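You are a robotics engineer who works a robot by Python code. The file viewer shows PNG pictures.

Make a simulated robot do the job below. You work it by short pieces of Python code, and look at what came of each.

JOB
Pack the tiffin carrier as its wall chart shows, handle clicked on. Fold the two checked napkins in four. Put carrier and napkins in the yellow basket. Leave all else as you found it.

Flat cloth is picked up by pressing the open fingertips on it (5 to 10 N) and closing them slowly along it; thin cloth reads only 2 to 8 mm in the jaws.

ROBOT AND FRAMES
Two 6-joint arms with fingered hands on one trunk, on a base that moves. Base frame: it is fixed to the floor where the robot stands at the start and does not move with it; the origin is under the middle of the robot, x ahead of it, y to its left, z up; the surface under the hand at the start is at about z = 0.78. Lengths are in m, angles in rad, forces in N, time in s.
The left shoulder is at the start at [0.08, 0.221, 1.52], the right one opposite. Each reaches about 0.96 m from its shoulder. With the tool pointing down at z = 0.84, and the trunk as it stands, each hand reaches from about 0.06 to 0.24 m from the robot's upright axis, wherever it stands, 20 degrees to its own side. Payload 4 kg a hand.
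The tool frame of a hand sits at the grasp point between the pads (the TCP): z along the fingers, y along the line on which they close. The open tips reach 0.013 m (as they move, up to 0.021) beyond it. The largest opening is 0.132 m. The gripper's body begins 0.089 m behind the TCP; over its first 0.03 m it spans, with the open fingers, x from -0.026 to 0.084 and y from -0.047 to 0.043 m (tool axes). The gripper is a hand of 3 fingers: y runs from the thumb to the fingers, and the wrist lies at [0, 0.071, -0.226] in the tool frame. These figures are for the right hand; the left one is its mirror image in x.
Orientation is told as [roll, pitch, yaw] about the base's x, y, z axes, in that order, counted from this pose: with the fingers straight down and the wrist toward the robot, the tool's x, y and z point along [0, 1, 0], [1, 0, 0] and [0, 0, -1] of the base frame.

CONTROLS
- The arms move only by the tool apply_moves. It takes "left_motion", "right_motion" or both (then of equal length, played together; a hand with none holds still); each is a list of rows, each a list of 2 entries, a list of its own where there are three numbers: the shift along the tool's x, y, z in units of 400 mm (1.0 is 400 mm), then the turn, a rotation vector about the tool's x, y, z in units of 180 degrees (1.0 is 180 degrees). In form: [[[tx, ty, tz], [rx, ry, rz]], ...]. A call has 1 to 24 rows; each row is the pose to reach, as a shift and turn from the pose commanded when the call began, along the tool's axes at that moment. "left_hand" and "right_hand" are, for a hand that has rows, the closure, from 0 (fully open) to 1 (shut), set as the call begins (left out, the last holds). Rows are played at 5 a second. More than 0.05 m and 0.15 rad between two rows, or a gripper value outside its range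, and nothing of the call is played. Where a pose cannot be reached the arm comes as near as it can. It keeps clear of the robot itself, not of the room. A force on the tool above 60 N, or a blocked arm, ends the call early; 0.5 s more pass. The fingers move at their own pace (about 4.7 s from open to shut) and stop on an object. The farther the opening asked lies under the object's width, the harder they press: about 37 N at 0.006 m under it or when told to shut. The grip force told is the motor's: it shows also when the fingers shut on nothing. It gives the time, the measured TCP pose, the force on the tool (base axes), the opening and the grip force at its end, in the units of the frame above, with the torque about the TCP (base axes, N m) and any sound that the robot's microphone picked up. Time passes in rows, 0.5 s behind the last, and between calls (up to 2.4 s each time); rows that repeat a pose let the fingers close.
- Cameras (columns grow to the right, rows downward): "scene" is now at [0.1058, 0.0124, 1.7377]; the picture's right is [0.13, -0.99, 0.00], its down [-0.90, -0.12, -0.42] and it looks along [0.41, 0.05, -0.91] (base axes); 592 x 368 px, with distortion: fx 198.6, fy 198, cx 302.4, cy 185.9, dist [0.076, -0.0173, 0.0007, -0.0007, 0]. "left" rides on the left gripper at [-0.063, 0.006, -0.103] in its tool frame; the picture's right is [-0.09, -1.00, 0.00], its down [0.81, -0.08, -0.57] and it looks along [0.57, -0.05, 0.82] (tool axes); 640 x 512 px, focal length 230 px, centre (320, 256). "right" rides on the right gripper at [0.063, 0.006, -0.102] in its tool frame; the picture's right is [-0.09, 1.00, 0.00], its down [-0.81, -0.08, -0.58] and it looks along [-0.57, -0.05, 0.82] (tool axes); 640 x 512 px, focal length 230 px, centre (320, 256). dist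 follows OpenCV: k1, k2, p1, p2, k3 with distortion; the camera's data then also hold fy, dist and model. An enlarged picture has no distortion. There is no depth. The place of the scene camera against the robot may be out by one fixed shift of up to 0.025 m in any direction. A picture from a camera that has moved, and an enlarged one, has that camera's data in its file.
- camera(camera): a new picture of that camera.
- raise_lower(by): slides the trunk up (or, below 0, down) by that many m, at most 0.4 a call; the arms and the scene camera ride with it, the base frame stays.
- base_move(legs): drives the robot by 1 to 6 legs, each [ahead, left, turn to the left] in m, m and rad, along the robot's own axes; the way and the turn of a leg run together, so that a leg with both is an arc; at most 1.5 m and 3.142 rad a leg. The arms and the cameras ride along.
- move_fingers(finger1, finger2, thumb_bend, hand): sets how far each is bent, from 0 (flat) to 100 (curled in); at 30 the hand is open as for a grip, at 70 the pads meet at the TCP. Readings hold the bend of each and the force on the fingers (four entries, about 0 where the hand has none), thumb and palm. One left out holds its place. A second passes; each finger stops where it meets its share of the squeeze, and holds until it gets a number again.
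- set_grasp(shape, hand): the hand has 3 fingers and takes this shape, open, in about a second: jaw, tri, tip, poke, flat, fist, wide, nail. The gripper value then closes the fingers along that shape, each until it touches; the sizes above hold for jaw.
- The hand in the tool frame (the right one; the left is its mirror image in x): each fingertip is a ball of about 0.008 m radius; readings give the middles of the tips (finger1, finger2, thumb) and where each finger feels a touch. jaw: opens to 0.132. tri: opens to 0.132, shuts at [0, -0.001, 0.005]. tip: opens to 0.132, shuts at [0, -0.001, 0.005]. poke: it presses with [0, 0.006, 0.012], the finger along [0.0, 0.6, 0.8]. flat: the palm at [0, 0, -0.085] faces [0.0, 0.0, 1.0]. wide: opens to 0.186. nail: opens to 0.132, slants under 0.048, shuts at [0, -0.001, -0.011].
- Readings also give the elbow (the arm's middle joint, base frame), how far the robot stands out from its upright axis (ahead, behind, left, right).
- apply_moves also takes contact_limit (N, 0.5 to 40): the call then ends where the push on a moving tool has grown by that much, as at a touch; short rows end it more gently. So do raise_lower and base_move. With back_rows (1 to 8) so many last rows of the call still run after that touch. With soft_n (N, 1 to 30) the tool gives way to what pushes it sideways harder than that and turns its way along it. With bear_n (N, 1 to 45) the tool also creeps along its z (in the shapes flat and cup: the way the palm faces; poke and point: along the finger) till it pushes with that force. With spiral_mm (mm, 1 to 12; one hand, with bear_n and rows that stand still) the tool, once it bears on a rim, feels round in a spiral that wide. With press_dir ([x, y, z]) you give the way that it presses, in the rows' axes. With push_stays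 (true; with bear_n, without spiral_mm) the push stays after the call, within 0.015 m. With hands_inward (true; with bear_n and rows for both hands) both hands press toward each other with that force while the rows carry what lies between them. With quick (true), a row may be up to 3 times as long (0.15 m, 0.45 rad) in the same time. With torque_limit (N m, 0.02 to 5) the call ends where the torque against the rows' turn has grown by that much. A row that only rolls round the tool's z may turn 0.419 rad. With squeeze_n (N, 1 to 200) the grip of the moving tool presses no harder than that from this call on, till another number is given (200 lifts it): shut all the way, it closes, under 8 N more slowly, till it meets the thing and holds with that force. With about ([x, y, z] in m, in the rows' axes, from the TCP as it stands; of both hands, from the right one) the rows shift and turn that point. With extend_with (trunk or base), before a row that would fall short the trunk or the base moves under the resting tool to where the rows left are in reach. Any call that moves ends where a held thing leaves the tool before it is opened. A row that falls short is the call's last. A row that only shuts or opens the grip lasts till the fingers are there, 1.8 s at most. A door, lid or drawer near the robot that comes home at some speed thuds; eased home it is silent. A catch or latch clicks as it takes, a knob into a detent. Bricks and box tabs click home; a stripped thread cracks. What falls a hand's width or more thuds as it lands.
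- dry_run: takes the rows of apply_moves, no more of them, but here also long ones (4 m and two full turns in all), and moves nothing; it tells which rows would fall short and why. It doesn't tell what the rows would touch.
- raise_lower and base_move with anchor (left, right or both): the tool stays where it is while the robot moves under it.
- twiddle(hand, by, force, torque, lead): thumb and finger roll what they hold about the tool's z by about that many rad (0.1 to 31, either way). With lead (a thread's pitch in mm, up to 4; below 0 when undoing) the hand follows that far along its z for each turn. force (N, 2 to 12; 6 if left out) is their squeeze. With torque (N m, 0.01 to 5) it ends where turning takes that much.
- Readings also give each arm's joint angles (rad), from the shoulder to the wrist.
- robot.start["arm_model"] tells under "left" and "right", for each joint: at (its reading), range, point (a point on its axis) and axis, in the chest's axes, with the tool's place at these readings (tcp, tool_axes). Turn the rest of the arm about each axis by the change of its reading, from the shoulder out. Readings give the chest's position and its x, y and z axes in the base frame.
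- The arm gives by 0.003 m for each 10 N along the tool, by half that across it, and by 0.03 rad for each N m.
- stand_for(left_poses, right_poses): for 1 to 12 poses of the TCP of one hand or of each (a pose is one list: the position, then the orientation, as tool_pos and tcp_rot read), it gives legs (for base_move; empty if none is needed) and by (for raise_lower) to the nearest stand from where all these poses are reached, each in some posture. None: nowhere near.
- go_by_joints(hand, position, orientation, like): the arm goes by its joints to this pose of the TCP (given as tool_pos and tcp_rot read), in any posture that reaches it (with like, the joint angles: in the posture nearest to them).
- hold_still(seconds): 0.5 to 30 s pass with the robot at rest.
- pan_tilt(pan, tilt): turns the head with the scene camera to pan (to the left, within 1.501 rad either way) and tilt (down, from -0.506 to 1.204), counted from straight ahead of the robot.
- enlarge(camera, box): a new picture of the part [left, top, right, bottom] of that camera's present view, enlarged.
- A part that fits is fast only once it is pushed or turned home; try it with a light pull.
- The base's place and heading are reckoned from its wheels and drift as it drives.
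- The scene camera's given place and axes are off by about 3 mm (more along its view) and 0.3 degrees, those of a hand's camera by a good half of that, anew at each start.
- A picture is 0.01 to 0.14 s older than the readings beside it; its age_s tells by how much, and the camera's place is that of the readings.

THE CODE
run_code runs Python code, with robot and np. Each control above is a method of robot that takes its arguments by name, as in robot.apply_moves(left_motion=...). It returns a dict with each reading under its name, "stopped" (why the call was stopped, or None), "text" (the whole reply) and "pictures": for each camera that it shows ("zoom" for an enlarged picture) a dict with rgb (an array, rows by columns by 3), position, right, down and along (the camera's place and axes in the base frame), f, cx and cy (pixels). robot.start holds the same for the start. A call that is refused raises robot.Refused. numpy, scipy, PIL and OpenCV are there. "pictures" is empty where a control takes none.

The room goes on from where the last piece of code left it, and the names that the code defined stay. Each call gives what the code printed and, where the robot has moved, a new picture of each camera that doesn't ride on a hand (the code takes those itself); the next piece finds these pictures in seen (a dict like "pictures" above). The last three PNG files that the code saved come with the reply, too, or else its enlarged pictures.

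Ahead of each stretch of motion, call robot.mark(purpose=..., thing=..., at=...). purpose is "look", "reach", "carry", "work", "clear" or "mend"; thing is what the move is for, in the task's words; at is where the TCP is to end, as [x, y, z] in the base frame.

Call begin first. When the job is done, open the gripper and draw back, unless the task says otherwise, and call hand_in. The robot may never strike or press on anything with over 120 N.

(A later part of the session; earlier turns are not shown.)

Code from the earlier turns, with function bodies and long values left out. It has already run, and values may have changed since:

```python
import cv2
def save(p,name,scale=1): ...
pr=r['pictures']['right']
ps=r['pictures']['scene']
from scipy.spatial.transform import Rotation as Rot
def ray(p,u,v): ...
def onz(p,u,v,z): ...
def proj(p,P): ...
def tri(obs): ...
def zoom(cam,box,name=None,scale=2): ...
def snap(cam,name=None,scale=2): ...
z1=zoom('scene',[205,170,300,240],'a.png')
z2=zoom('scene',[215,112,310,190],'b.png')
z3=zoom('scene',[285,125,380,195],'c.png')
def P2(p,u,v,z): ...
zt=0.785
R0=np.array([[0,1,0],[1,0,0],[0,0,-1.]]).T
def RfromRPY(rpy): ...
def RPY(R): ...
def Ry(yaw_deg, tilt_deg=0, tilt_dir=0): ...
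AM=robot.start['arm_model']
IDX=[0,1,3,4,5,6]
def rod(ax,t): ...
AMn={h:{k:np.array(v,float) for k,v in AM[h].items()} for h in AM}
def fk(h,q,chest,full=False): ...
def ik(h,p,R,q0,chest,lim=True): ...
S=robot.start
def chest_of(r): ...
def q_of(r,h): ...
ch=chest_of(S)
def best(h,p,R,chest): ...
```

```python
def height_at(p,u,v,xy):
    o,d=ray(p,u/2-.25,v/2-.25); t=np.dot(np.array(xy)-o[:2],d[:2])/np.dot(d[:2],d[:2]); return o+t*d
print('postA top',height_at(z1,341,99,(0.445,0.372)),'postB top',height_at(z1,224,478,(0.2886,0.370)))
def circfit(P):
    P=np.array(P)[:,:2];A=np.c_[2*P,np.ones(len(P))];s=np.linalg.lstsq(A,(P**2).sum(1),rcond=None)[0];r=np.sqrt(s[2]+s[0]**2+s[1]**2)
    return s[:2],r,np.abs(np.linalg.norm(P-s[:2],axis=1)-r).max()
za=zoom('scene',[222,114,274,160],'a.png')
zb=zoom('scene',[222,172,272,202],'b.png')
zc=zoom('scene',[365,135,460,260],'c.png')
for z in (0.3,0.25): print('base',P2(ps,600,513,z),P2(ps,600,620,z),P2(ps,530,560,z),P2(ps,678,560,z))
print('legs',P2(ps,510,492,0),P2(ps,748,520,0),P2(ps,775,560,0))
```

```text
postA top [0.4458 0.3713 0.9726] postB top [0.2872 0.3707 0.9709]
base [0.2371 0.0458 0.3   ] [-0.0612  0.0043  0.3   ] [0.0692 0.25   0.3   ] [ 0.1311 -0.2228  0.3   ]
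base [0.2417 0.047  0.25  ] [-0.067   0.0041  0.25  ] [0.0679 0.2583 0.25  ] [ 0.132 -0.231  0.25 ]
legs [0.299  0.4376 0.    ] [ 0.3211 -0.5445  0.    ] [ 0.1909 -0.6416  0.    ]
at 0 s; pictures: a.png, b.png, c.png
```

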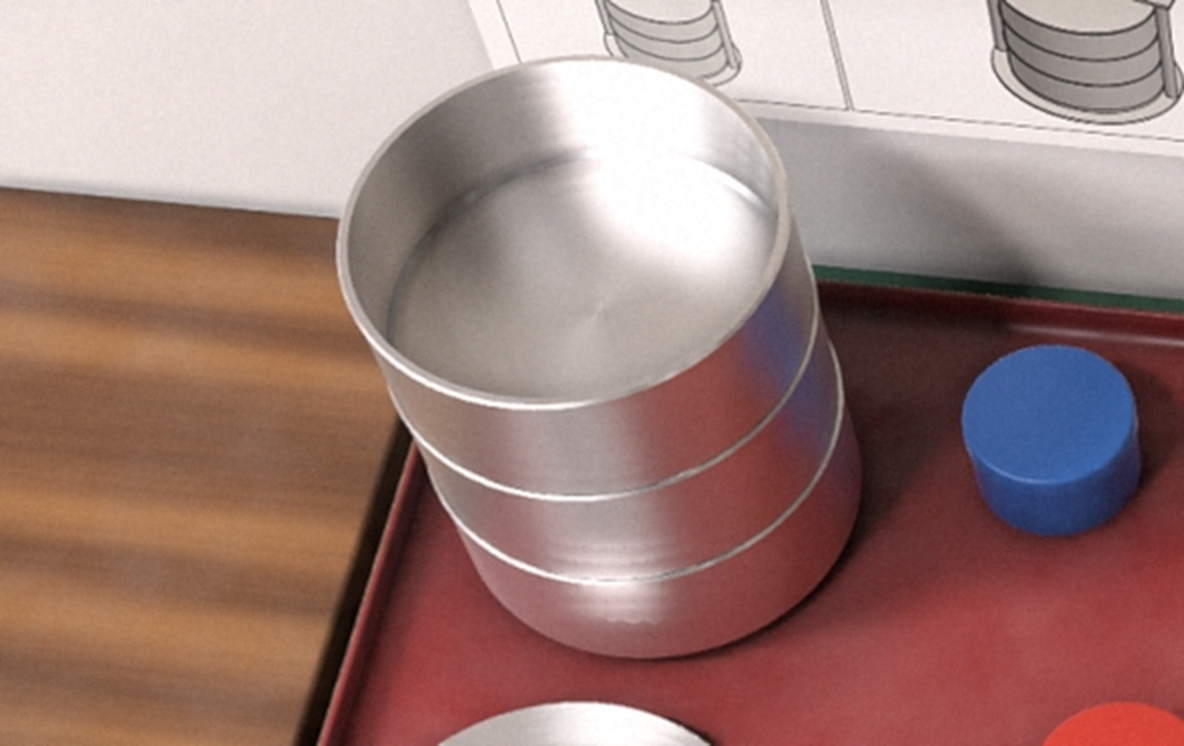

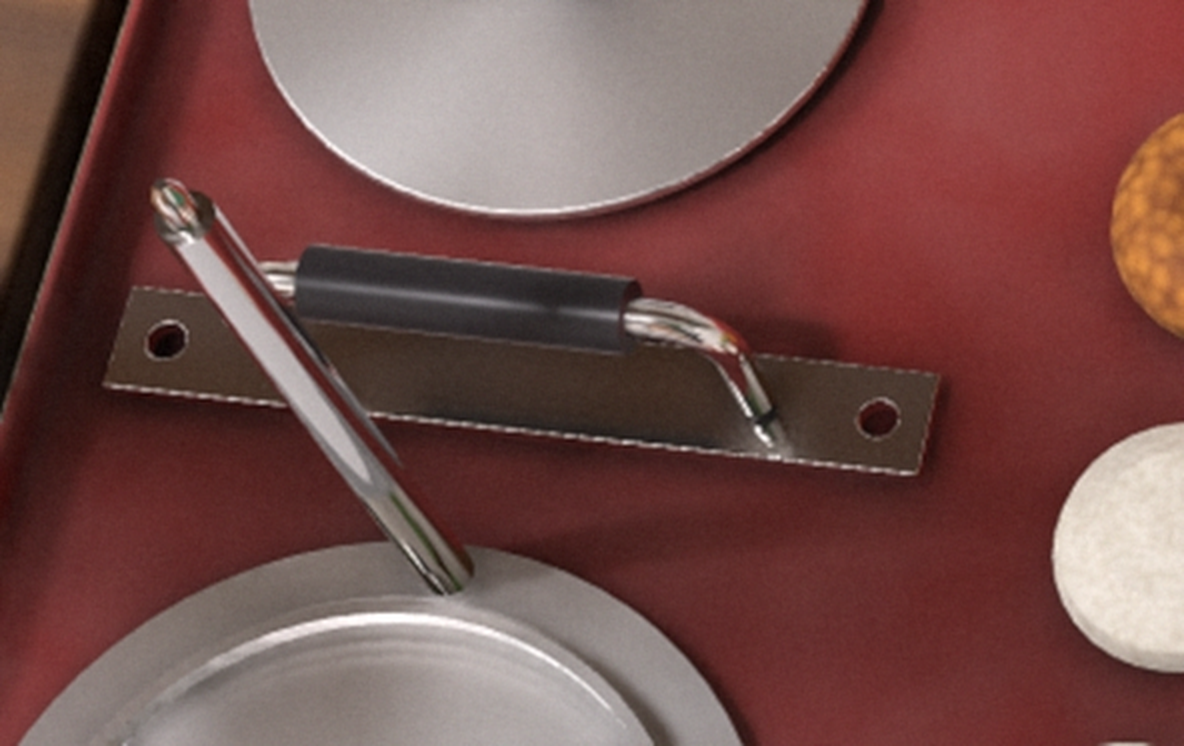

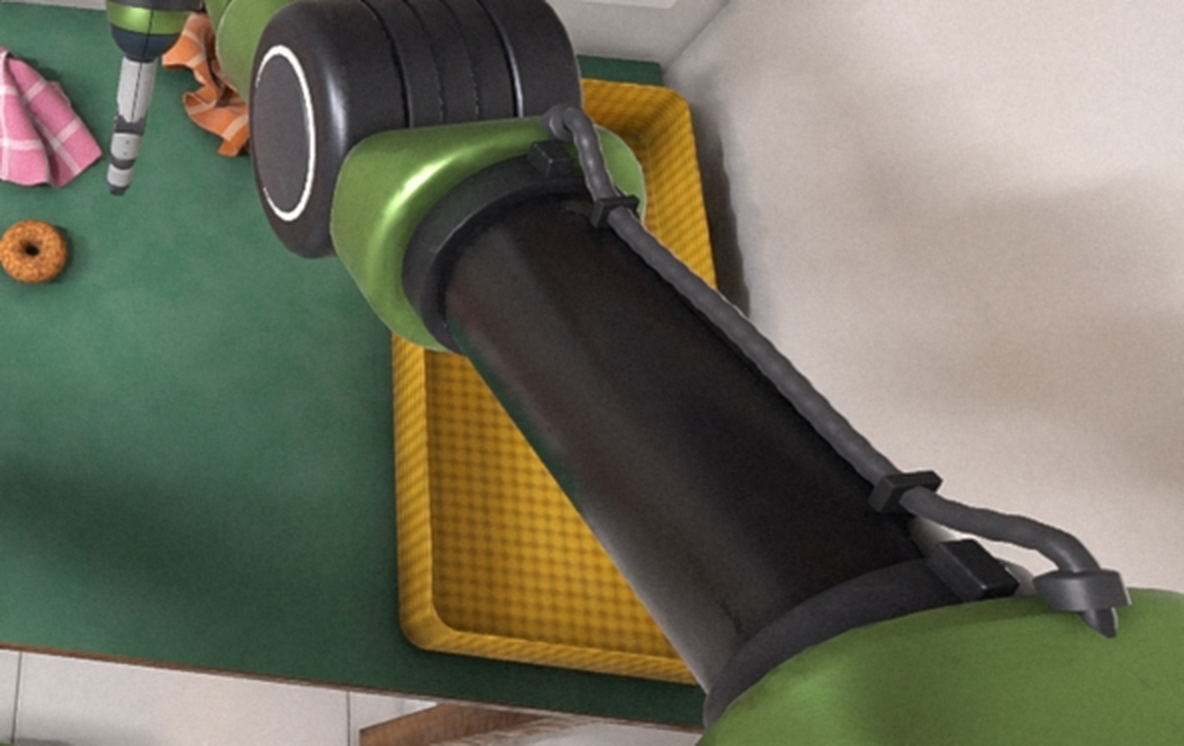

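```python
rim=[(337,250),(365,163),(440,95),(520,64),(590,56),(680,72),(760,125),(789,200),(765,285),(700,355),(620,398),(540,409),(450,393),(370,333)]
bot=[(470,560),(510,610),(570,645),(640,657),(720,646),(800,603),(845,545),(860,485)]
r2=[(420,440),(480,478),(570,498),(660,485),(740,447),(800,375),(818,315)]
r1=[(460,520),(520,563),(600,582),(690,570),(770,526),(825,460),(841,400)]
print('bot',circfit([P2(za,u,v,0.785) for u,v in bot]))
for z in (0.92,0.93,0.94,0.95): print(z,circfit([P2(za,u,v,z) for u,v in rim]))
for z in (0.88,0.89,0.90): print(z,circfit([P2(za,u,v,z) for u,v in r2]))
for z in (0.83,0.84): print(z,circfit([P2(za,u,v,z) for u,v in r1]))
bl=[(963,425),(990,370),(1050,345),(1110,362),(1137,410),(1110,460),(1050,480),(990,467)]
for z in (0.815,0.82,0.825): print('blue',z,circfit([P2(za,u,v,z) for u,v in bl]))
print('blue bot',circfit([P2(za,u,v,0.785) for u,v in [(985,500),(1020,526),(1060,533),(1105,520),(1138,478)]]))
print('basket',[P2(zc,u,v,0.86) for u,v in [(398,630),(395,345),(690,100),(715,280),(690,680)]],P2(zc,435,622,0.785),P2(zc,427,350,0.785))
print('corner',P2(zc,662,63,0.78))
print(tri([(pr,432,328),(zc,0,0)])[0] if 0 else '')
for z in (0.84,0.85,0.86): print(z,P2(pr,860,657,z),P2(pr,420,678,z),P2(pr,825,785,z),P2(zc,395,345,z),P2(zc,690,95,z))
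```

```text
bot (array([0.7666, 0.389 ]), np.float64(0.07078466207925947), np.float64(0.0007973949345424086))
0.92 (array([0.7696, 0.3912]), np.float64(0.07153519373321686), np.float64(0.0011825429180194608))
0.93 (array([0.7615, 0.3866]), np.float64(0.07066035951854915), np.float64(0.0011680810992800161))
0.94 (array([0.7533, 0.382 ]), np.float64(0.0697855253038897), np.float64(0.0011536192805511325))
0.95 (array([0.7452, 0.3773]), np.float64(0.06891069108922633), np.float64(0.0011391574618174471))
0.88 (array([0.7652, 0.3879]), np.float64(0.07170823809571525), np.float64(0.0006347231756075461))
0.89 (array([0.7575, 0.3836]), np.float64(0.07087218541883897), np.float64(0.0006273228820808524))
0.9 (array([0.7499, 0.3792]), np.float64(0.07003613274195569), np.float64(0.0006199225885616111))
0.83 (array([0.7672, 0.3891]), np.float64(0.07096002391754637), np.float64(0.0004628555041892163))
0.84 (array([0.7599, 0.385 ]), np.float64(0.07017826756723466), np.float64(0.000457756291843997))
blue 0.815 (array([0.7961, 0.2505]), np.float64(0.029814695240498765), np.float64(0.0011233518830905606))
blue 0.82 (array([0.7924, 0.2492]), np.float64(0.029653133003363898), np.float64(0.001117264574737497))
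blue 0.825 (array([0.7886, 0.2479]), np.float64(0.029491570766230414), np.float64(0.001111177266386515))
blue bot (array([0.7961, 0.251 ]), np.float64(0.029397738332014593), np.float64(0.0003292222977287068))
basket [array([ 0.2954, -0.2894,  0.86  ]), array([ 0.5192, -0.2926,  0.86  ]), array([ 0.7883, -0.5543,  0.86  ]), array([ 0.6114, -0.5524,  0.86  ]), array([ 0.2874, -0.4926,  0.86  ])] [ 0.3215 -0.344   0.785 ] [ 0.5534 -0.3459  0.785 ]
corner [ 0.891  -0.5844  0.78  ]

0.84 [ 0.8014 -0.3371  0.84  ] [ 0.4198 -0.3329  0.84  ] [ 0.8034 -0.5652  0.84  ] [ 0.5286 -0.2996  0.84  ] [ 0.8094 -0.5679  0.84  ]
0.85 [ 0.7952 -0.3234  0.85  ] [ 0.429  -0.3194  0.85  ] [ 0.7971 -0.5423  0.85  ] [ 0.5239 -0.2961  0.85  ] [ 0.8015 -0.5614  0.85  ]
0.86 [ 0.7889 -0.3097  0.86  ] [ 0.4382 -0.3058  0.86  ] [ 0.7908 -0.5194  0.86  ] [ 0.5192 -0.2926  0.86  ] [ 0.7937 -0.5549  0.86  ]
at 0 s; pictures: none, as the robot has not moved
```

```python
def pose_of(r,h): return np.array(r[h+'_tool_pos'],float),RfromRPY(r[h+'_tcp_rot'])
def in_tool(p,u,v,pose,x):
    o,d=ray(p,u,v);o=pose[1].T@(o-pose[0]);d=pose[1].T@d
    return o+d*(x-o[0])/d[0]
ps_r=pose_of(S,'right')
for n,u,v,x in [('th j1',293,618,.011),('th j2',355,520,.010),('th tip',372,488,0.0),('th base',360,900,.011),('th in1',398,680,0.008),('th in2',402,560,0.007),('th in0',450,850,0.008),
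   ('f j1',1047,517,.023),('f j2',988,420,.022),('f tip',938,410,.012),('f base',990,900,0.023),('f in1',925,590,0.016),('f in2',925,460,0.016),('f in0',888,780,0.016)]:
    print(n,in_tool(pr,u/2,v/2,ps_r,x))
zz=zoom('scene',[40,110,190,240],'a.png')
zz=zoom('scene',[305,75,385,175],'b.png')
```

```text
th j1 [ 0.011  -0.0555 -0.0519]
th j2 [ 0.01   -0.0608 -0.0229]
th tip [ 0.     -0.0767  0.0082]
th base [ 0.011  -0.0251 -0.0889]
th in1 [ 0.008  -0.0343 -0.0627]
th in2 [ 0.007  -0.0466 -0.034 ]
th in0 [ 0.008  -0.0191 -0.0841]
f j1 [ 0.023   0.0556 -0.0543]
f j2 [ 0.022   0.0667 -0.0237]
f tip [0.012  0.0742 0.0031]
f base [ 0.023   0.0252 -0.0931]
f in1 [ 0.016   0.0396 -0.0592]
f in2 [ 0.016   0.0557 -0.0263]
f in0 [ 0.016   0.0248 -0.0825]
at 0 s; pictures: a.png, b.png
```

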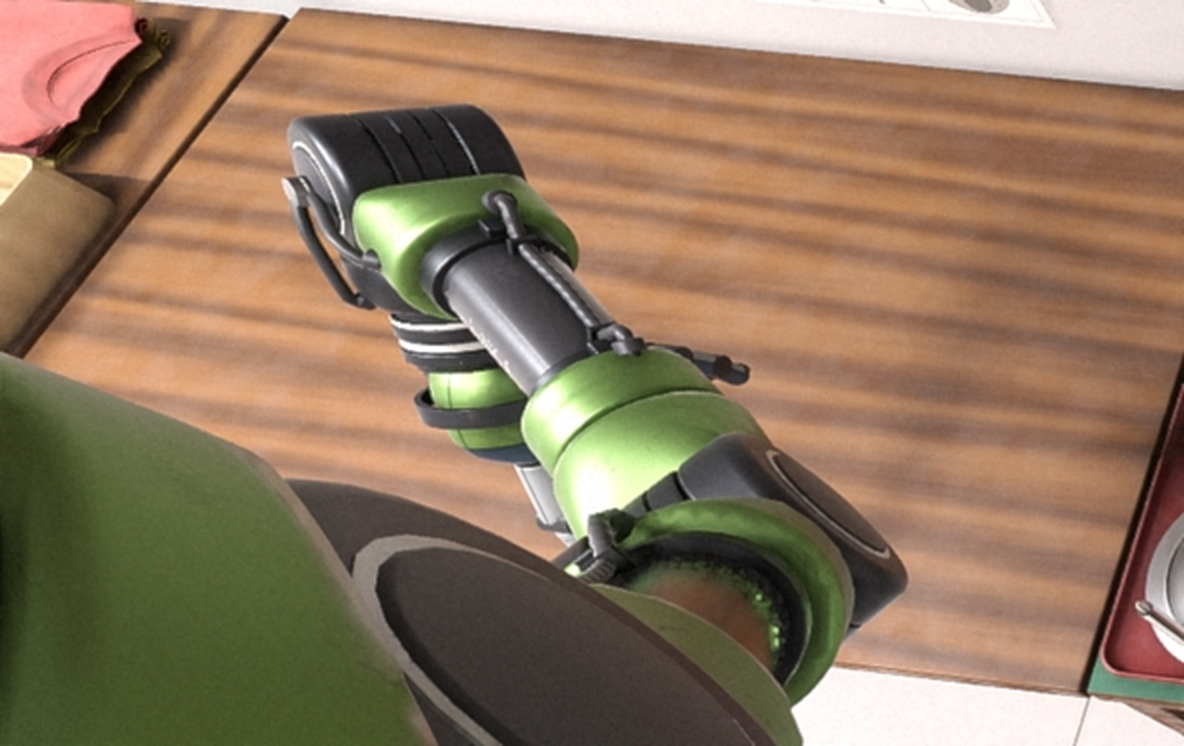

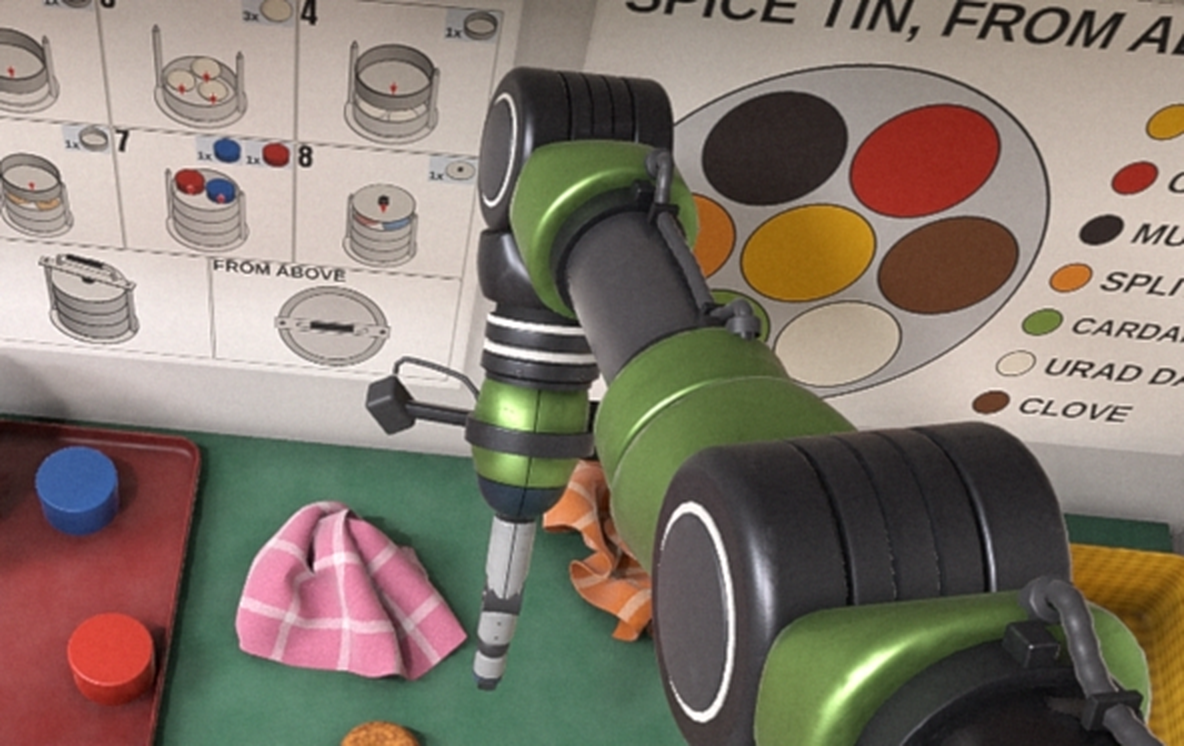

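```python
def chest_at(dx,dy,dz): return (ch[0]+[dx,dy,dz],ch[1])
T=[('stk lo',(0.7665,0.389,0.81),-135),('stk hi',(0.7665,0.389,1.0),-135),('fr hi',(0.367,0.37,1.03),-135),('fr hi90',(0.367,0.37,1.03),-90),('fr lo',(0.367,0.37,0.80),-135),('fr lo90',(0.367,0.37,0.80),-90),('fr lo45',(0.367,0.37,0.80),-45),('idli',(0.323,0.213,0.795),-90),('blue',(0.796,0.25,0.80),-150),('blue120',(0.796,0.25,0.80),-120),('red',(0.65,0.2,0.8),-120),('vada',(0.6,0,0.79),-120),('lid',(0.6,0.385,0.8),-120),('hdl',(0.493,0.368,0.82),-175),('hdl0',(0.493,0.368,0.82),0)]
print(' '*14+' '.join('%7s'%t[0] for t in T))
for dx in (0,0.06,0.12):
  for dz in (0,-0.05,-0.1,-0.15):
    s=''
    for n,p,yaw in T:
        b=best('left',p,Ry(yaw),chest_at(dx,0,dz)); s+=' %7s'%('%.2f'%b[0] if b else '--')
    print('%5.2f %5.2f  '%(dx,dz),s)
```

```text
stk lo  stk hi   fr hi fr hi90   fr lo fr lo90 fr lo45    idli    blue blue120     red    vada     lid     hdl    hdl0
 0.00  0.00         --    0.51    0.22    0.26    0.47    0.79    0.32    0.45      --      --      --      --    0.67    0.31    0.12
 0.00 -0.05         --    0.57    0.17    0.14    0.40    0.68    0.19    0.34      --      --    0.66    0.18    0.96    0.26      --
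 0.00 -0.10         --    0.50    0.08    0.01    0.34    0.57    0.08    0.22      --      --    0.76    0.60    0.85    0.21      --
 0.00 -0.15         --    0.45    0.01      --    0.29    0.45      --    0.11      --      --    0.64    0.46    0.76    0.18      --
 0.06  0.00         --    0.53    0.13    0.24    0.32    0.84    0.35    0.43      --      --    0.77    0.39    1.00    0.41    0.02
 0.06 -0.05         --    0.47    0.05    0.13    0.26    0.74    0.23    0.32      --      --    0.80    0.61    0.88    0.35      --
 0.06 -0.10       0.63    0.42      --    0.04    0.22    0.60    0.12    0.21    0.47      --    0.67    0.47    0.79    0.30      --
 0.06 -0.15       0.59    0.38      --      --    0.18    0.45    0.00    0.10    0.56    0.52    0.56    0.35    0.71    0.25      --
 0.12  0.00       0.37    0.46      --    0.14    0.01    0.70    0.42    0.39      --      --    0.86    0.64    0.93    0.55      --
 0.12 -0.05       0.69    0.41      --    0.01      --    0.65    0.31    0.28    0.70    0.42    0.74    0.49    0.82    0.48      --
 0.12 -0.10       0.58    0.36      --      --      --    0.51    0.20    0.17    0.57    0.80    0.62    0.37    0.73    0.42      --
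 0.12 -0.15       0.50    0.32      --      --      --    0.35    0.08    0.06    0.49    0.73    0.50    0.26    0.66    0.36      --
at 0 s; pictures: none, as the robot has not moved
```

```python
from scipy.spatial.transform import Slerp
ST={'r':S}
CMD={h:pose_of(S,h) for h in('left','right')}
def angle(Ra,Rb): return np.linalg.norm(Rot.from_matrix(Ra.T@Rb).as_rotvec())
def dense(start,wps,blend=0.04,N=40):
    P=[np.array(start[0],float)]+[np.array(w[0],float) for w in wps]
    Rs=[start[1]]
    for w in wps: Rs.append(Rs[-1] if w[1] is None else w[1])
    def at(s):
        i=min(int(s),len(P)-2);t=s-i
        return P[i]*(1-t)+P[i+1]*t, Rs[i]@Rot.from_rotvec(Rot.from_matrix(Rs[i].T@Rs[i+1]).as_rotvec()*t).as_matrix()
    L=[max(np.linalg.norm(P[i+1]-P[i]),1e-6) for i in range(len(P)-1)]
    out=[]
    for s in np.linspace(0,len(P)-1,N*(len(P)-1)+1):
        p,R=at(s);k=int(round(s))
        if 0<k<len(P)-1:
            b=wps[k-1][2] if len(wps[k-1])>2 else blend
            fa=min(0.5,b/L[k-1]);fb=min(0.5,b/L[k])
            if b>0 and -fa<s-k<fb:
                t=0.5+0.5*((s-k)/fa if s<k else (s-k)/fb)
                A=at(k-fa)[0];B=at(k+fb)[0];p=(1-t)**2*A+2*t*(1-t)*P[k]+t*t*B
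        out.append((p,R))
    return out
def plan(moves,step=0.045,rstep=0.135,blend=0.04,n=None,ease=True):
    # moves: {hand:[(p,R[,blend]),...]} ; returns {hand:[(p,R)...]} of equal length
    D={h:dense(CMD[h],w,blend) for h,w in moves.items()}
    cost={h:np.r_[0,np.cumsum([max(np.linalg.norm(d[i+1][0]-d[i][0])/step,angle(d[i][1],d[i+1][1])/rstep,1e-9) for i in range(len(d)-1)])] for h,d in D.items()}
    if len(D)==2 and len(set(len(d) for d in D.values()))==1:
        c=np.r_[0,np.cumsum(np.maximum(*[np.diff(c) for c in cost.values()]))]; cost={h:c for h in D}
    tot=max(c[-1] for c in cost.values())
    m=max(1,int(np.ceil(tot+(1.0 if ease and tot>1.5 else 0)-1e-6)))
    if n: m=max(m,n)
    w=np.ones(m)
    if ease and m>2: w[0]=0.6;w[-1]=0.4
    fr=np.cumsum(w)/w.sum();out={}
    for h,d in D.items():
        idx=np.interp(fr*cost[h][-1],cost[h],np.arange(len(d)));o=[]
        for x in idx:
            i=min(int(x),len(d)-2);t=x-i
            o.append((d[i][0]*(1-t)+d[i+1][0]*t,d[i][1]@Rot.from_rotvec(Rot.from_matrix(d[i][1].T@d[i+1][1]).as_rotvec()*t).as_matrix()))
        o[-1]=d[-1];out[h]=o
    return out
def rows(h,poses):
    p0,Ra=CMD[h]
    return [[(Ra.T@(p-p0)/0.4).tolist(),(Rot.from_matrix(Ra.T@R).as_rotvec()/np.pi).tolist()] for p,R in poses]
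def simcheck(h,poses,chest=None,q=None,verbose=True):
    chest=chest or chest_of(ST['r']);q=q_of(ST['r'],h) if q is None else q
    mm=9;me=0;mj=0;worst=None
    for p,R in poses:
        qn,e,mg=ik(h,p,R,q,chest);mj=max(mj,np.abs(qn-q).max());q=qn;me=max(me,e)
        if mg<mm:mm=mg;worst=(p,q)
    if verbose: print(h,'rows',len(poses),'err %.4f margin %.2f jump %.2f'%(me,mm,mj),'q',q.round(2),'worst',worst[0].round(2),worst[1].round(2))
    return q,me,mm
def show(r,hs=('left','right')):
    for h in hs:
        print(h,'pos',np.array(r[h+'_tool_pos']),'rot',np.degrees(r[h+'_tcp_rot']).round(1),'F',r[h+'_force'],'T',r[h+'_torque'],'open',r[h+'_opening'],'grip',r[h+'_grasp_force'],'ff',r[h+'_finger forces'],'err',(np.array(r[h+'_tool_pos'])-CMD[h][0]).round(4),'%.3f'%angle(CMD[h][1],pose_of(r,h)[1]))
    ex=[l for l in r['text'].split('\n') if not l.startswith(('left_','right_','trunk travel','robot x','stands out','chest','head pan','time_s'))]
    print('t',r['time_s'],'stopped',r['stopped'],ex,'chest z',r['chest position'][2])
def resync(r,hs=('left','right')):
    ST['r']=r
    for h in hs: CMD[h]=pose_of(r,h)
def run(pl,hold=0,quiet=False,force=False,**kw):
    pl={h:list(v)+[v[-1]]*hold for h,v in pl.items()}
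    for h,v in pl.items():
        q,e,mg=simcheck(h,v,verbose=False)
        if e>0.004 and not force:
            simcheck(h,v); raise RuntimeError('unreachable')
    n=len(next(iter(pl.values())));k=int(np.ceil(n/24));cuts=[round(i*n/k) for i in range(k+1)]
    for a,b in zip(cuts[:-1],cuts[1:]):
        r=robot.apply_moves(**{h+'_motion':rows(h,v[a:b]) for h,v in pl.items()},**kw);ST['r']=r
        if r['stopped'] or 'bear_n' in kw or 'soft_n' in kw:
            for h,v in pl.items(): CMD[h]=v[b-1]
            if not quiet or r['stopped']: show(r,pl.keys())
            resync(r,pl.keys())
            if r['stopped'] or b==n: return r
        else:
            for h,v in pl.items(): CMD[h]=v[b-1]
    if not quiet: show(r,pl.keys())
    return r
def go(h,wps,step=0.045,rstep=0.135,blend=0.04,n=None,grip=None,ease=True,**kw):
    if grip is not None: kw[h+'_hand']=float(grip)
    return run(plan({h:wps},step,rstep,blend,n,ease),**kw)
def clo(w): return float(np.clip(1-w/0.132,0,1))
for dx,dy,dz in [(0.10,-0.05,-0.05),(0.11,-0.04,-0.04),(0.10,0,-0.05)]:
    T=[('stk lo',(0.7665,0.389,0.815),-125),('stk hi',(0.7665,0.389,1.0),-125),('fr hi',(0.367,0.37,1.02),-125),('fr hi90',(0.367,0.37,1.0),-90),('fr lo',(0.367,0.37,0.80),-125),('fr lo90',(0.367,0.37,0.80),-90),('fr lo45',(0.367,0.37,0.80),-45),('idli',(0.323,0.213,0.795),-90),('blue',(0.796,0.25,0.80),-150),('blue120',(0.796,0.25,0.80),-120),('hdl',(0.493,0.368,0.82),-179),('hdl0',(0.493,0.368,0.82),0)]
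    s=''
    for n,p,yaw in T:
        b=best('left',p,Ry(yaw),chest_at(dx,dy,dz)); s+=' %s:%s'%(n,'%.2f'%b[0] if b else '--')
    print(dx,dy,dz,s)
pl0=plan({'right':[((0.42,-0.2,1.03),Ry(110))],'left':[((0.50,0.56,1.06),Ry(-110))]})
for h in pl0: simcheck(h,pl0[h])
print(robot.dry_run(left_motion=rows('left',pl0['left']),right_motion=rows('right',pl0['right']))['text'])
```

```text
0.1 -0.05 -0.05  stk lo:0.48 stk hi:0.54 fr hi:0.03 fr hi90:0.17 fr lo:0.15 fr lo90:0.74 fr lo45:0.37 idli:0.49 blue:0.49 blue120:-- hdl:0.67 hdl0:--
0.11 -0.04 -0.04  stk lo:0.54 stk hi:0.55 fr hi:0.04 fr hi90:0.16 fr lo:0.16 fr lo90:0.73 fr lo45:0.39 idli:0.47 blue:0.53 blue120:-- hdl:0.68 hdl0:--
0.1 0 -0.05  stk lo:0.63 stk hi:0.60 fr hi:0.01 fr hi90:0.12 fr lo:0.45 fr lo90:0.70 fr lo45:0.28 idli:0.30 blue:0.52 blue120:-- hdl:0.53 hdl0:--
right rows 16 err 0.1472 margin 0.00 jump 0.23 q [-0.27 -0.09  2.11 -0.73 -1.86 -1.92] worst [ 0.63 -0.07  0.99] [-0.25  0.88  0.51  0.13 -2.01  0.2 ]
left rows 16 err 0.0000 margin 0.03 jump 0.11 q [ 0.6   0.32  1.68 -0.39 -1.42 -2.58] worst [0.35 0.7  0.99] [ 0.95  0.58  1.07 -0.64 -1.98 -1.18]
right hand would fall short: row 1, 2, 3, 4, 5, 6, 7, 8, 9, 10, 11, 12, 13, 14, 15, 16 (row 1: joint 5 at its end (1 is at the shoulder); short by 0.01 m and 0.07 rad; another posture of the arm reaches the last pose; with extend_with the robot looks for a place from which the rows are in reach)
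left fingertips at the last pose, as now bent (base frame): [[0.462, 0.493, 1.056], [0.485, 0.485, 1.057], [0.524, 0.629, 1.058]]
right fingertips at the last pose, as now bent (base frame): [[0.381, -0.136, 1.026], [0.403, -0.128, 1.026], [0.443, -0.272, 1.027]]
at 0 s; pictures: scene
```

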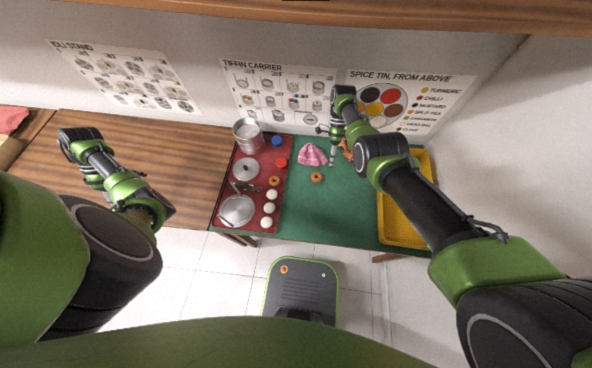

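```python
c=chest_at(0.10,-0.04,-0.04)
for yaw in (-45,-55,-65,-90,-115,-125):
    for z in (1.02,0.9,0.81):
        b=best('left',(0.367,0.37,z),Ry(yaw),c); print(yaw,z,None if not b else (round(b[0],2),b[1].round(2)))
for yaw in (-70,-90,-110,-125):
    for z in (1.02,0.9,0.81):
        b=best('left',(0.7665,0.389,z),Ry(yaw),c); print('stk',yaw,z,None if not b else (round(b[0],2),b[1].round(2)))
pl0=plan({'right':[((0.53,-0.13,1.0),Ry(45,28,0),0.1),((0.42,-0.2,1.03),Ry(100,15,0))],'left':[((0.42,0.64,1.03),Ry(-55),0.1),((0.50,0.56,1.06),Ry(-110))]})
for h in pl0: simcheck(h,pl0[h])
print(robot.dry_run(left_motion=rows('left',pl0['left']),right_motion=rows('right',pl0['right']))['text'])
```

```text
-45 1.02 None
-45 0.9 (np.float64(0.15), array([ 0.53, -0.28,  2.01, -0.71, -1.86, -1.48]))
-45 0.81 (np.float64(0.35), array([ 0.53, -0.26,  1.73, -0.67, -1.65, -1.31]))
-55 1.02 None
-55 0.9 (np.float64(0.26), array([ 0.52, -0.32,  2.04, -0.71, -1.74, -1.6 ]))
-55 0.81 (np.float64(0.46), array([ 0.52, -0.3 ,  1.76, -0.7 , -1.54, -1.43]))
-65 1.02 (np.float64(0.1), array([ 0.52, -0.27,  2.37, -0.75, -1.91, -1.98]))
-65 0.9 (np.float64(0.38), array([ 0.52, -0.35,  2.06, -0.7 , -1.62, -1.73]))
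-65 0.81 (np.float64(0.58), array([ 0.52, -0.33,  1.78, -0.7 , -1.43, -1.56]))
-90 1.02 (np.float64(0.14), array([ 0.56, -0.36,  2.43, -0.58, -1.63, -2.3 ]))
-90 0.9 (np.float64(0.45), array([ 0.56, -0.43,  2.12, -0.6 , -1.32, -2.09]))
-90 0.81 (np.float64(0.73), array([ 0.56, -0.4 ,  1.84, -0.65, -1.11, -1.93]))
-115 1.02 (np.float64(0.09), array([ 0.67, -0.43,  2.47, -0.29, -1.41, -2.73]))
-115 0.9 (np.float64(0.4), array([ 0.67, -0.49,  2.16, -0.34, -1.05, -2.6 ]))
-115 0.81 (np.float64(0.51), array([ 0.67, -0.46,  1.87, -0.41, -0.81, -2.49]))
-125 1.02 (np.float64(0.07), array([ 0.73, -0.44,  2.48, -0.15, -1.36, -2.93]))
-125 0.9 (np.float64(0.14), array([ 0.73, -0.5 ,  2.16, -0.18, -0.98, -2.87]))
-125 0.81 (np.float64(0.2), array([ 0.73, -0.47,  1.88, -0.22, -0.74, -2.8 ]))
stk -70 1.02 (np.float64(0.24), array([ 0.23,  0.75,  0.98, -0.71, -1.77, -1.58]))
stk -70 0.9 (np.float64(0.3), array([ 0.23,  0.9 ,  0.33, -0.71, -1.39, -1.26]))
stk -70 0.81 None
stk -90 1.02 (np.float64(0.41), array([ 0.23,  0.66,  1.13, -0.68, -1.6 , -1.89]))
stk -90 0.9 (np.float64(0.68), array([ 0.23,  0.7 ,  0.71, -0.71, -1.3 , -1.64]))
stk -90 0.81 None
stk -110 1.02 (np.float64(0.58), array([ 0.25,  0.59,  1.25, -0.57, -1.43, -2.21]))
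stk -110 0.9 (np.float64(0.86), array([ 0.25,  0.6 ,  0.9 , -0.63, -1.14, -2.  ]))
stk -110 0.81 None
stk -125 1.02 (np.float64(0.54), array([ 0.27,  0.55,  1.32, -0.44, -1.32, -2.46]))
stk -125 0.9 (np.float64(0.71), array([ 0.27,  0.54,  0.99, -0.5 , -1.02, -2.29]))
stk -125 0.81 (np.float64(0.31), array([ 0.27,  0.74,  0.34, -0.74, -0.65, -1.94]))
right rows 16 err 0.0962 margin 0.00 jump 0.30 q [-0.32 -0.22  2.19 -0.79 -1.77 -1.57] worst [ 0.63 -0.07  0.99] [-0.26  0.82  0.63  0.12 -2.01  0.23]
left rows 16 err 0.0002 margin 0.03 jump 0.11 q [ 0.6   0.32  1.68 -0.39 -1.42 -2.58] worst [0.35 0.7  0.99] [ 0.95  0.58  1.07 -0.64 -1.98 -1.18]
right hand would fall short: row 1, 2, 3, 4, 5, 6, 7, 8, 9, 10, 11, 12, 13, 14, 15, 16 (row 1: joint 5 at its end (1 is at the shoulder); short by 0.011 m and 0.07 rad; another posture of the arm reaches the last pose; with extend_with the robot looks for a place from which the rows are in reach)
left fingertips at the last pose, as now bent (base frame): [[0.462, 0.493, 1.056], [0.485, 0.485, 1.057], [0.524, 0.629, 1.058]]
right fingertips at the last pose, as now bent (base frame): [[0.395, -0.131, 1.02], [0.417, -0.126, 1.026], [0.431, -0.275, 1.031]]
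at 0 s; pictures: scene
```

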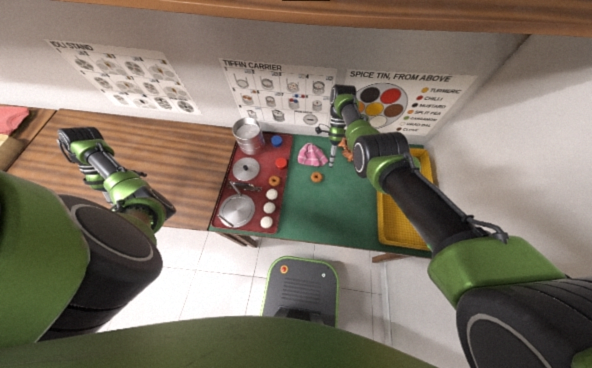

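```python
def jwps(h,p,R,n=8,seed=None):
    c=chest_of(ST['r']);q0=q_of(ST['r'],h)
    q1,e,mg=ik(h,np.array(p,float),R,q0 if seed is None else seed,c)
    if e>1e-3:
        b=best(h,p,R,c);q1=b[1]
    p0,Ra=fk(h,q0,c);dp=CMD[h][0]-p0
    w=[]
    for t in np.linspace(0,1,n+1)[1:-1]:
        pp,RR=fk(h,q0*(1-t)+q1*t,c);w.append((pp+dp*(1-t),RR))
    return w+[(np.array(p,float),R)]
wr=jwps('right',(0.42,-0.2,1.02),Ry(100,10,0));wl=jwps('left',(0.52,0.55,1.06),Ry(-110))
for a,b in zip(wr,wl): print(a[0],np.degrees(RPY(a[1])).round(0),b[0],np.degrees(RPY(b[1])).round(0))
pl0=plan({'right':wr,'left':wl})
for h in pl0: simcheck(h,pl0[h])
print(robot.dry_run(left_motion=rows('left',pl0['left']),right_motion=rows('right',pl0['right']))['text'])
c=chest_at(0.11,-0.04,0)
for n,p,R in [('stk lo',(0.7665,0.389,0.82),Ry(-135)),('stk lo',(0.7665,0.389,0.82),Ry(-150)),('blue',(0.796,0.25,0.80),Ry(-150)),('blue',(0.796,0.25,0.80),Ry(-120,20,0)),('fr',(0.367,0.37,1.02),Ry(-120)),('fr',(0.367,0.37,1.02),Ry(-60))]:
    print(n,best('left',p,R,c))
```

```text
[ 0.6455 -0.0621  0.961 ] [ 2. -7. 12.] [0.3771 0.6845 0.9903] [ -2.  -4. -13.]
[ 0.6388 -0.0665  0.946 ] [  2. -13.  25.] [0.4076 0.6642 0.9964] [ -2.  -8. -27.]
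[ 0.6214 -0.0748  0.9389] [ -1. -17.  39.] [0.4337 0.6429 1.004 ] [ -1. -10. -41.]
[ 0.5943 -0.0882  0.9392] [ -4. -18.  53.] [0.4558 0.6217 1.0127] [ -0. -10. -55.]
[ 0.5592 -0.1072  0.947 ] [ -8. -16.  67.] [0.4746 0.6013 1.0225] [  1. -10. -70.]
[ 0.5175 -0.1324  0.9626] [-11. -12.  79.] [0.491  0.5825 1.0334] [  2.  -8. -84.]
[ 0.4707 -0.1635  0.9867] [-11.  -6.  90.] [0.5058 0.5654 1.0458] [  1.  -4. -97.]
[ 0.42 -0.2   1.02] [-10.   2. 100.] [0.52 0.55 1.06] [   0.    0. -110.]
right rows 16 err 0.0002 margin 0.02 jump 0.16 q [-0.3  -0.17  2.14 -0.77 -1.82 -1.63] worst [ 0.64 -0.06  0.97] [-0.25  0.83  0.56  0.08 -1.99  0.07]
left rows 16 err 0.0002 margin 0.04 jump 0.10 q [ 0.56  0.35  1.64 -0.41 -1.42 -2.54] worst [0.35 0.7  0.99] [ 0.95  0.59  1.06 -0.61 -1.97 -1.18]
every row is in reach
left fingertips at the last pose, as now bent (base frame): [[0.482, 0.483, 1.057], [0.505, 0.475, 1.057], [0.544, 0.619, 1.058]]
right fingertips at the last pose, as now bent (base frame): [[0.394, -0.131, 1.012], [0.417, -0.126, 1.016], [0.431, -0.275, 1.019]]
stk lo None
stk lo (np.float64(0.19483614147674266), array([ 0.3237,  0.7439,  0.2297, -0.429 , -0.312 , -2.5768]))
blue None
blue (np.float64(0.358065988441455), array([ 0.0161,  0.5741,  0.393 , -1.2582, -0.613 , -1.0361]))
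fr (np.float64(0.17209113144087196), array([ 0.7349, -0.496 ,  2.3935, -0.211 , -1.231 , -2.8276]))
fr (np.float64(0.15551013204668385), array([ 0.5425, -0.3234,  2.2801, -0.7326, -1.8516, -1.8397]))
at 0 s; pictures: scene
```

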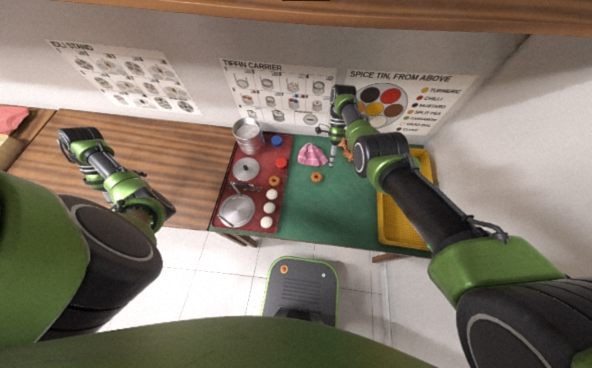

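```python
wl=jwps('left',(0.645,0.43,1.04),Ry(-120))
pl0=plan({'right':wr,'left':wl})
for h in pl0: simcheck(h,pl0[h])
robot.mark(purpose='reach',thing='top tin of the stack',at=[0.755,0.39,1.04])
r=run(pl0,left_hand=clo(0.085))
print(r['left_fingertips'],r['left_bend'])
r=robot.base_move(legs=[[0.11,-0.04,0]]);resync(r);show(r);print(r['robot x, y, heading'],r['chest position'])
pL=snap('left','a.png');pR=snap('right','b.png');pS=snap('scene','c.png')
```

```text
right rows 17 err 0.0001 margin 0.02 jump 0.16 q [-0.3  -0.17  2.14 -0.77 -1.82 -1.63] worst [ 0.64 -0.06  0.97] [-0.25  0.84  0.55  0.08 -1.99  0.08]
left rows 17 err 0.0001 margin 0.04 jump 0.08 q [ 0.27  0.49  1.36 -0.48 -1.34 -2.38] worst [0.36 0.7  0.99] [ 0.94  0.59  1.05 -0.62 -1.97 -1.17]
right pos [ 0.4169 -0.2015  1.0211] rot [-10.    1.8  99.7] F [0.1, 0.0, -0.4] T [-0.02, 0.03, 0.02] open 0.1318 grip 0.0 ff [0.0, 0.0, 0.0, 0.1, 0.0, 0.0] err [-0.0031 -0.0015  0.0011] 0.004
left pos [0.6437 0.4292 1.0419] rot [   0.2    0.  -119.8] F [-0.2, 0.5, -0.1] T [-0.07, -0.03, 0.0] open 0.0858 grip 0.1 ff [0.1, 0.0, 0.0, 0.1, 0.0, 0.0] err [-0.0013 -0.0008  0.0019] 0.005
t 5.0 stopped None ["left joints allow a turn about the tool's z of: [0.524, -1.396]", "right joints allow a turn about the tool's z of: [0.175, -1.222]"] chest z 1.5196
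[[-0.0119, 0.0493, 0.0047], [0.0128, 0.0498, 0.0052], [-0.0007, -0.051, 0.005]] [44.0, 44.0, 44.0]
left pos [0.7506 0.3885 1.0423] rot [   0.2    0.  -119.8] F [-0.3, 0.3, 0.2] T [-0.05, -0.05, -0.03] open 0.0858 grip 0.1 ff [0.0, 0.0, 0.0, 0.1, 0.0, 0.0] err [0. 0. 0.] 0.000
right pos [ 0.5248 -0.2417  1.0216] rot [-10.    1.9  99.7] F [0.3, -0.2, 0.5] T [0.01, 0.09, 0.01] open 0.1318 grip 0.1 ff [0.0, 0.1, 0.0, 0.0, 0.0, 0.0] err [0. 0. 0.] 0.000
t 7.1 stopped None [] chest z 1.5197
[0.1058, -0.0437, 0.0] [0.1104, -0.0395, 1.5197]
at 7 s; pictures: scene, a.png, b.png, c.png
```

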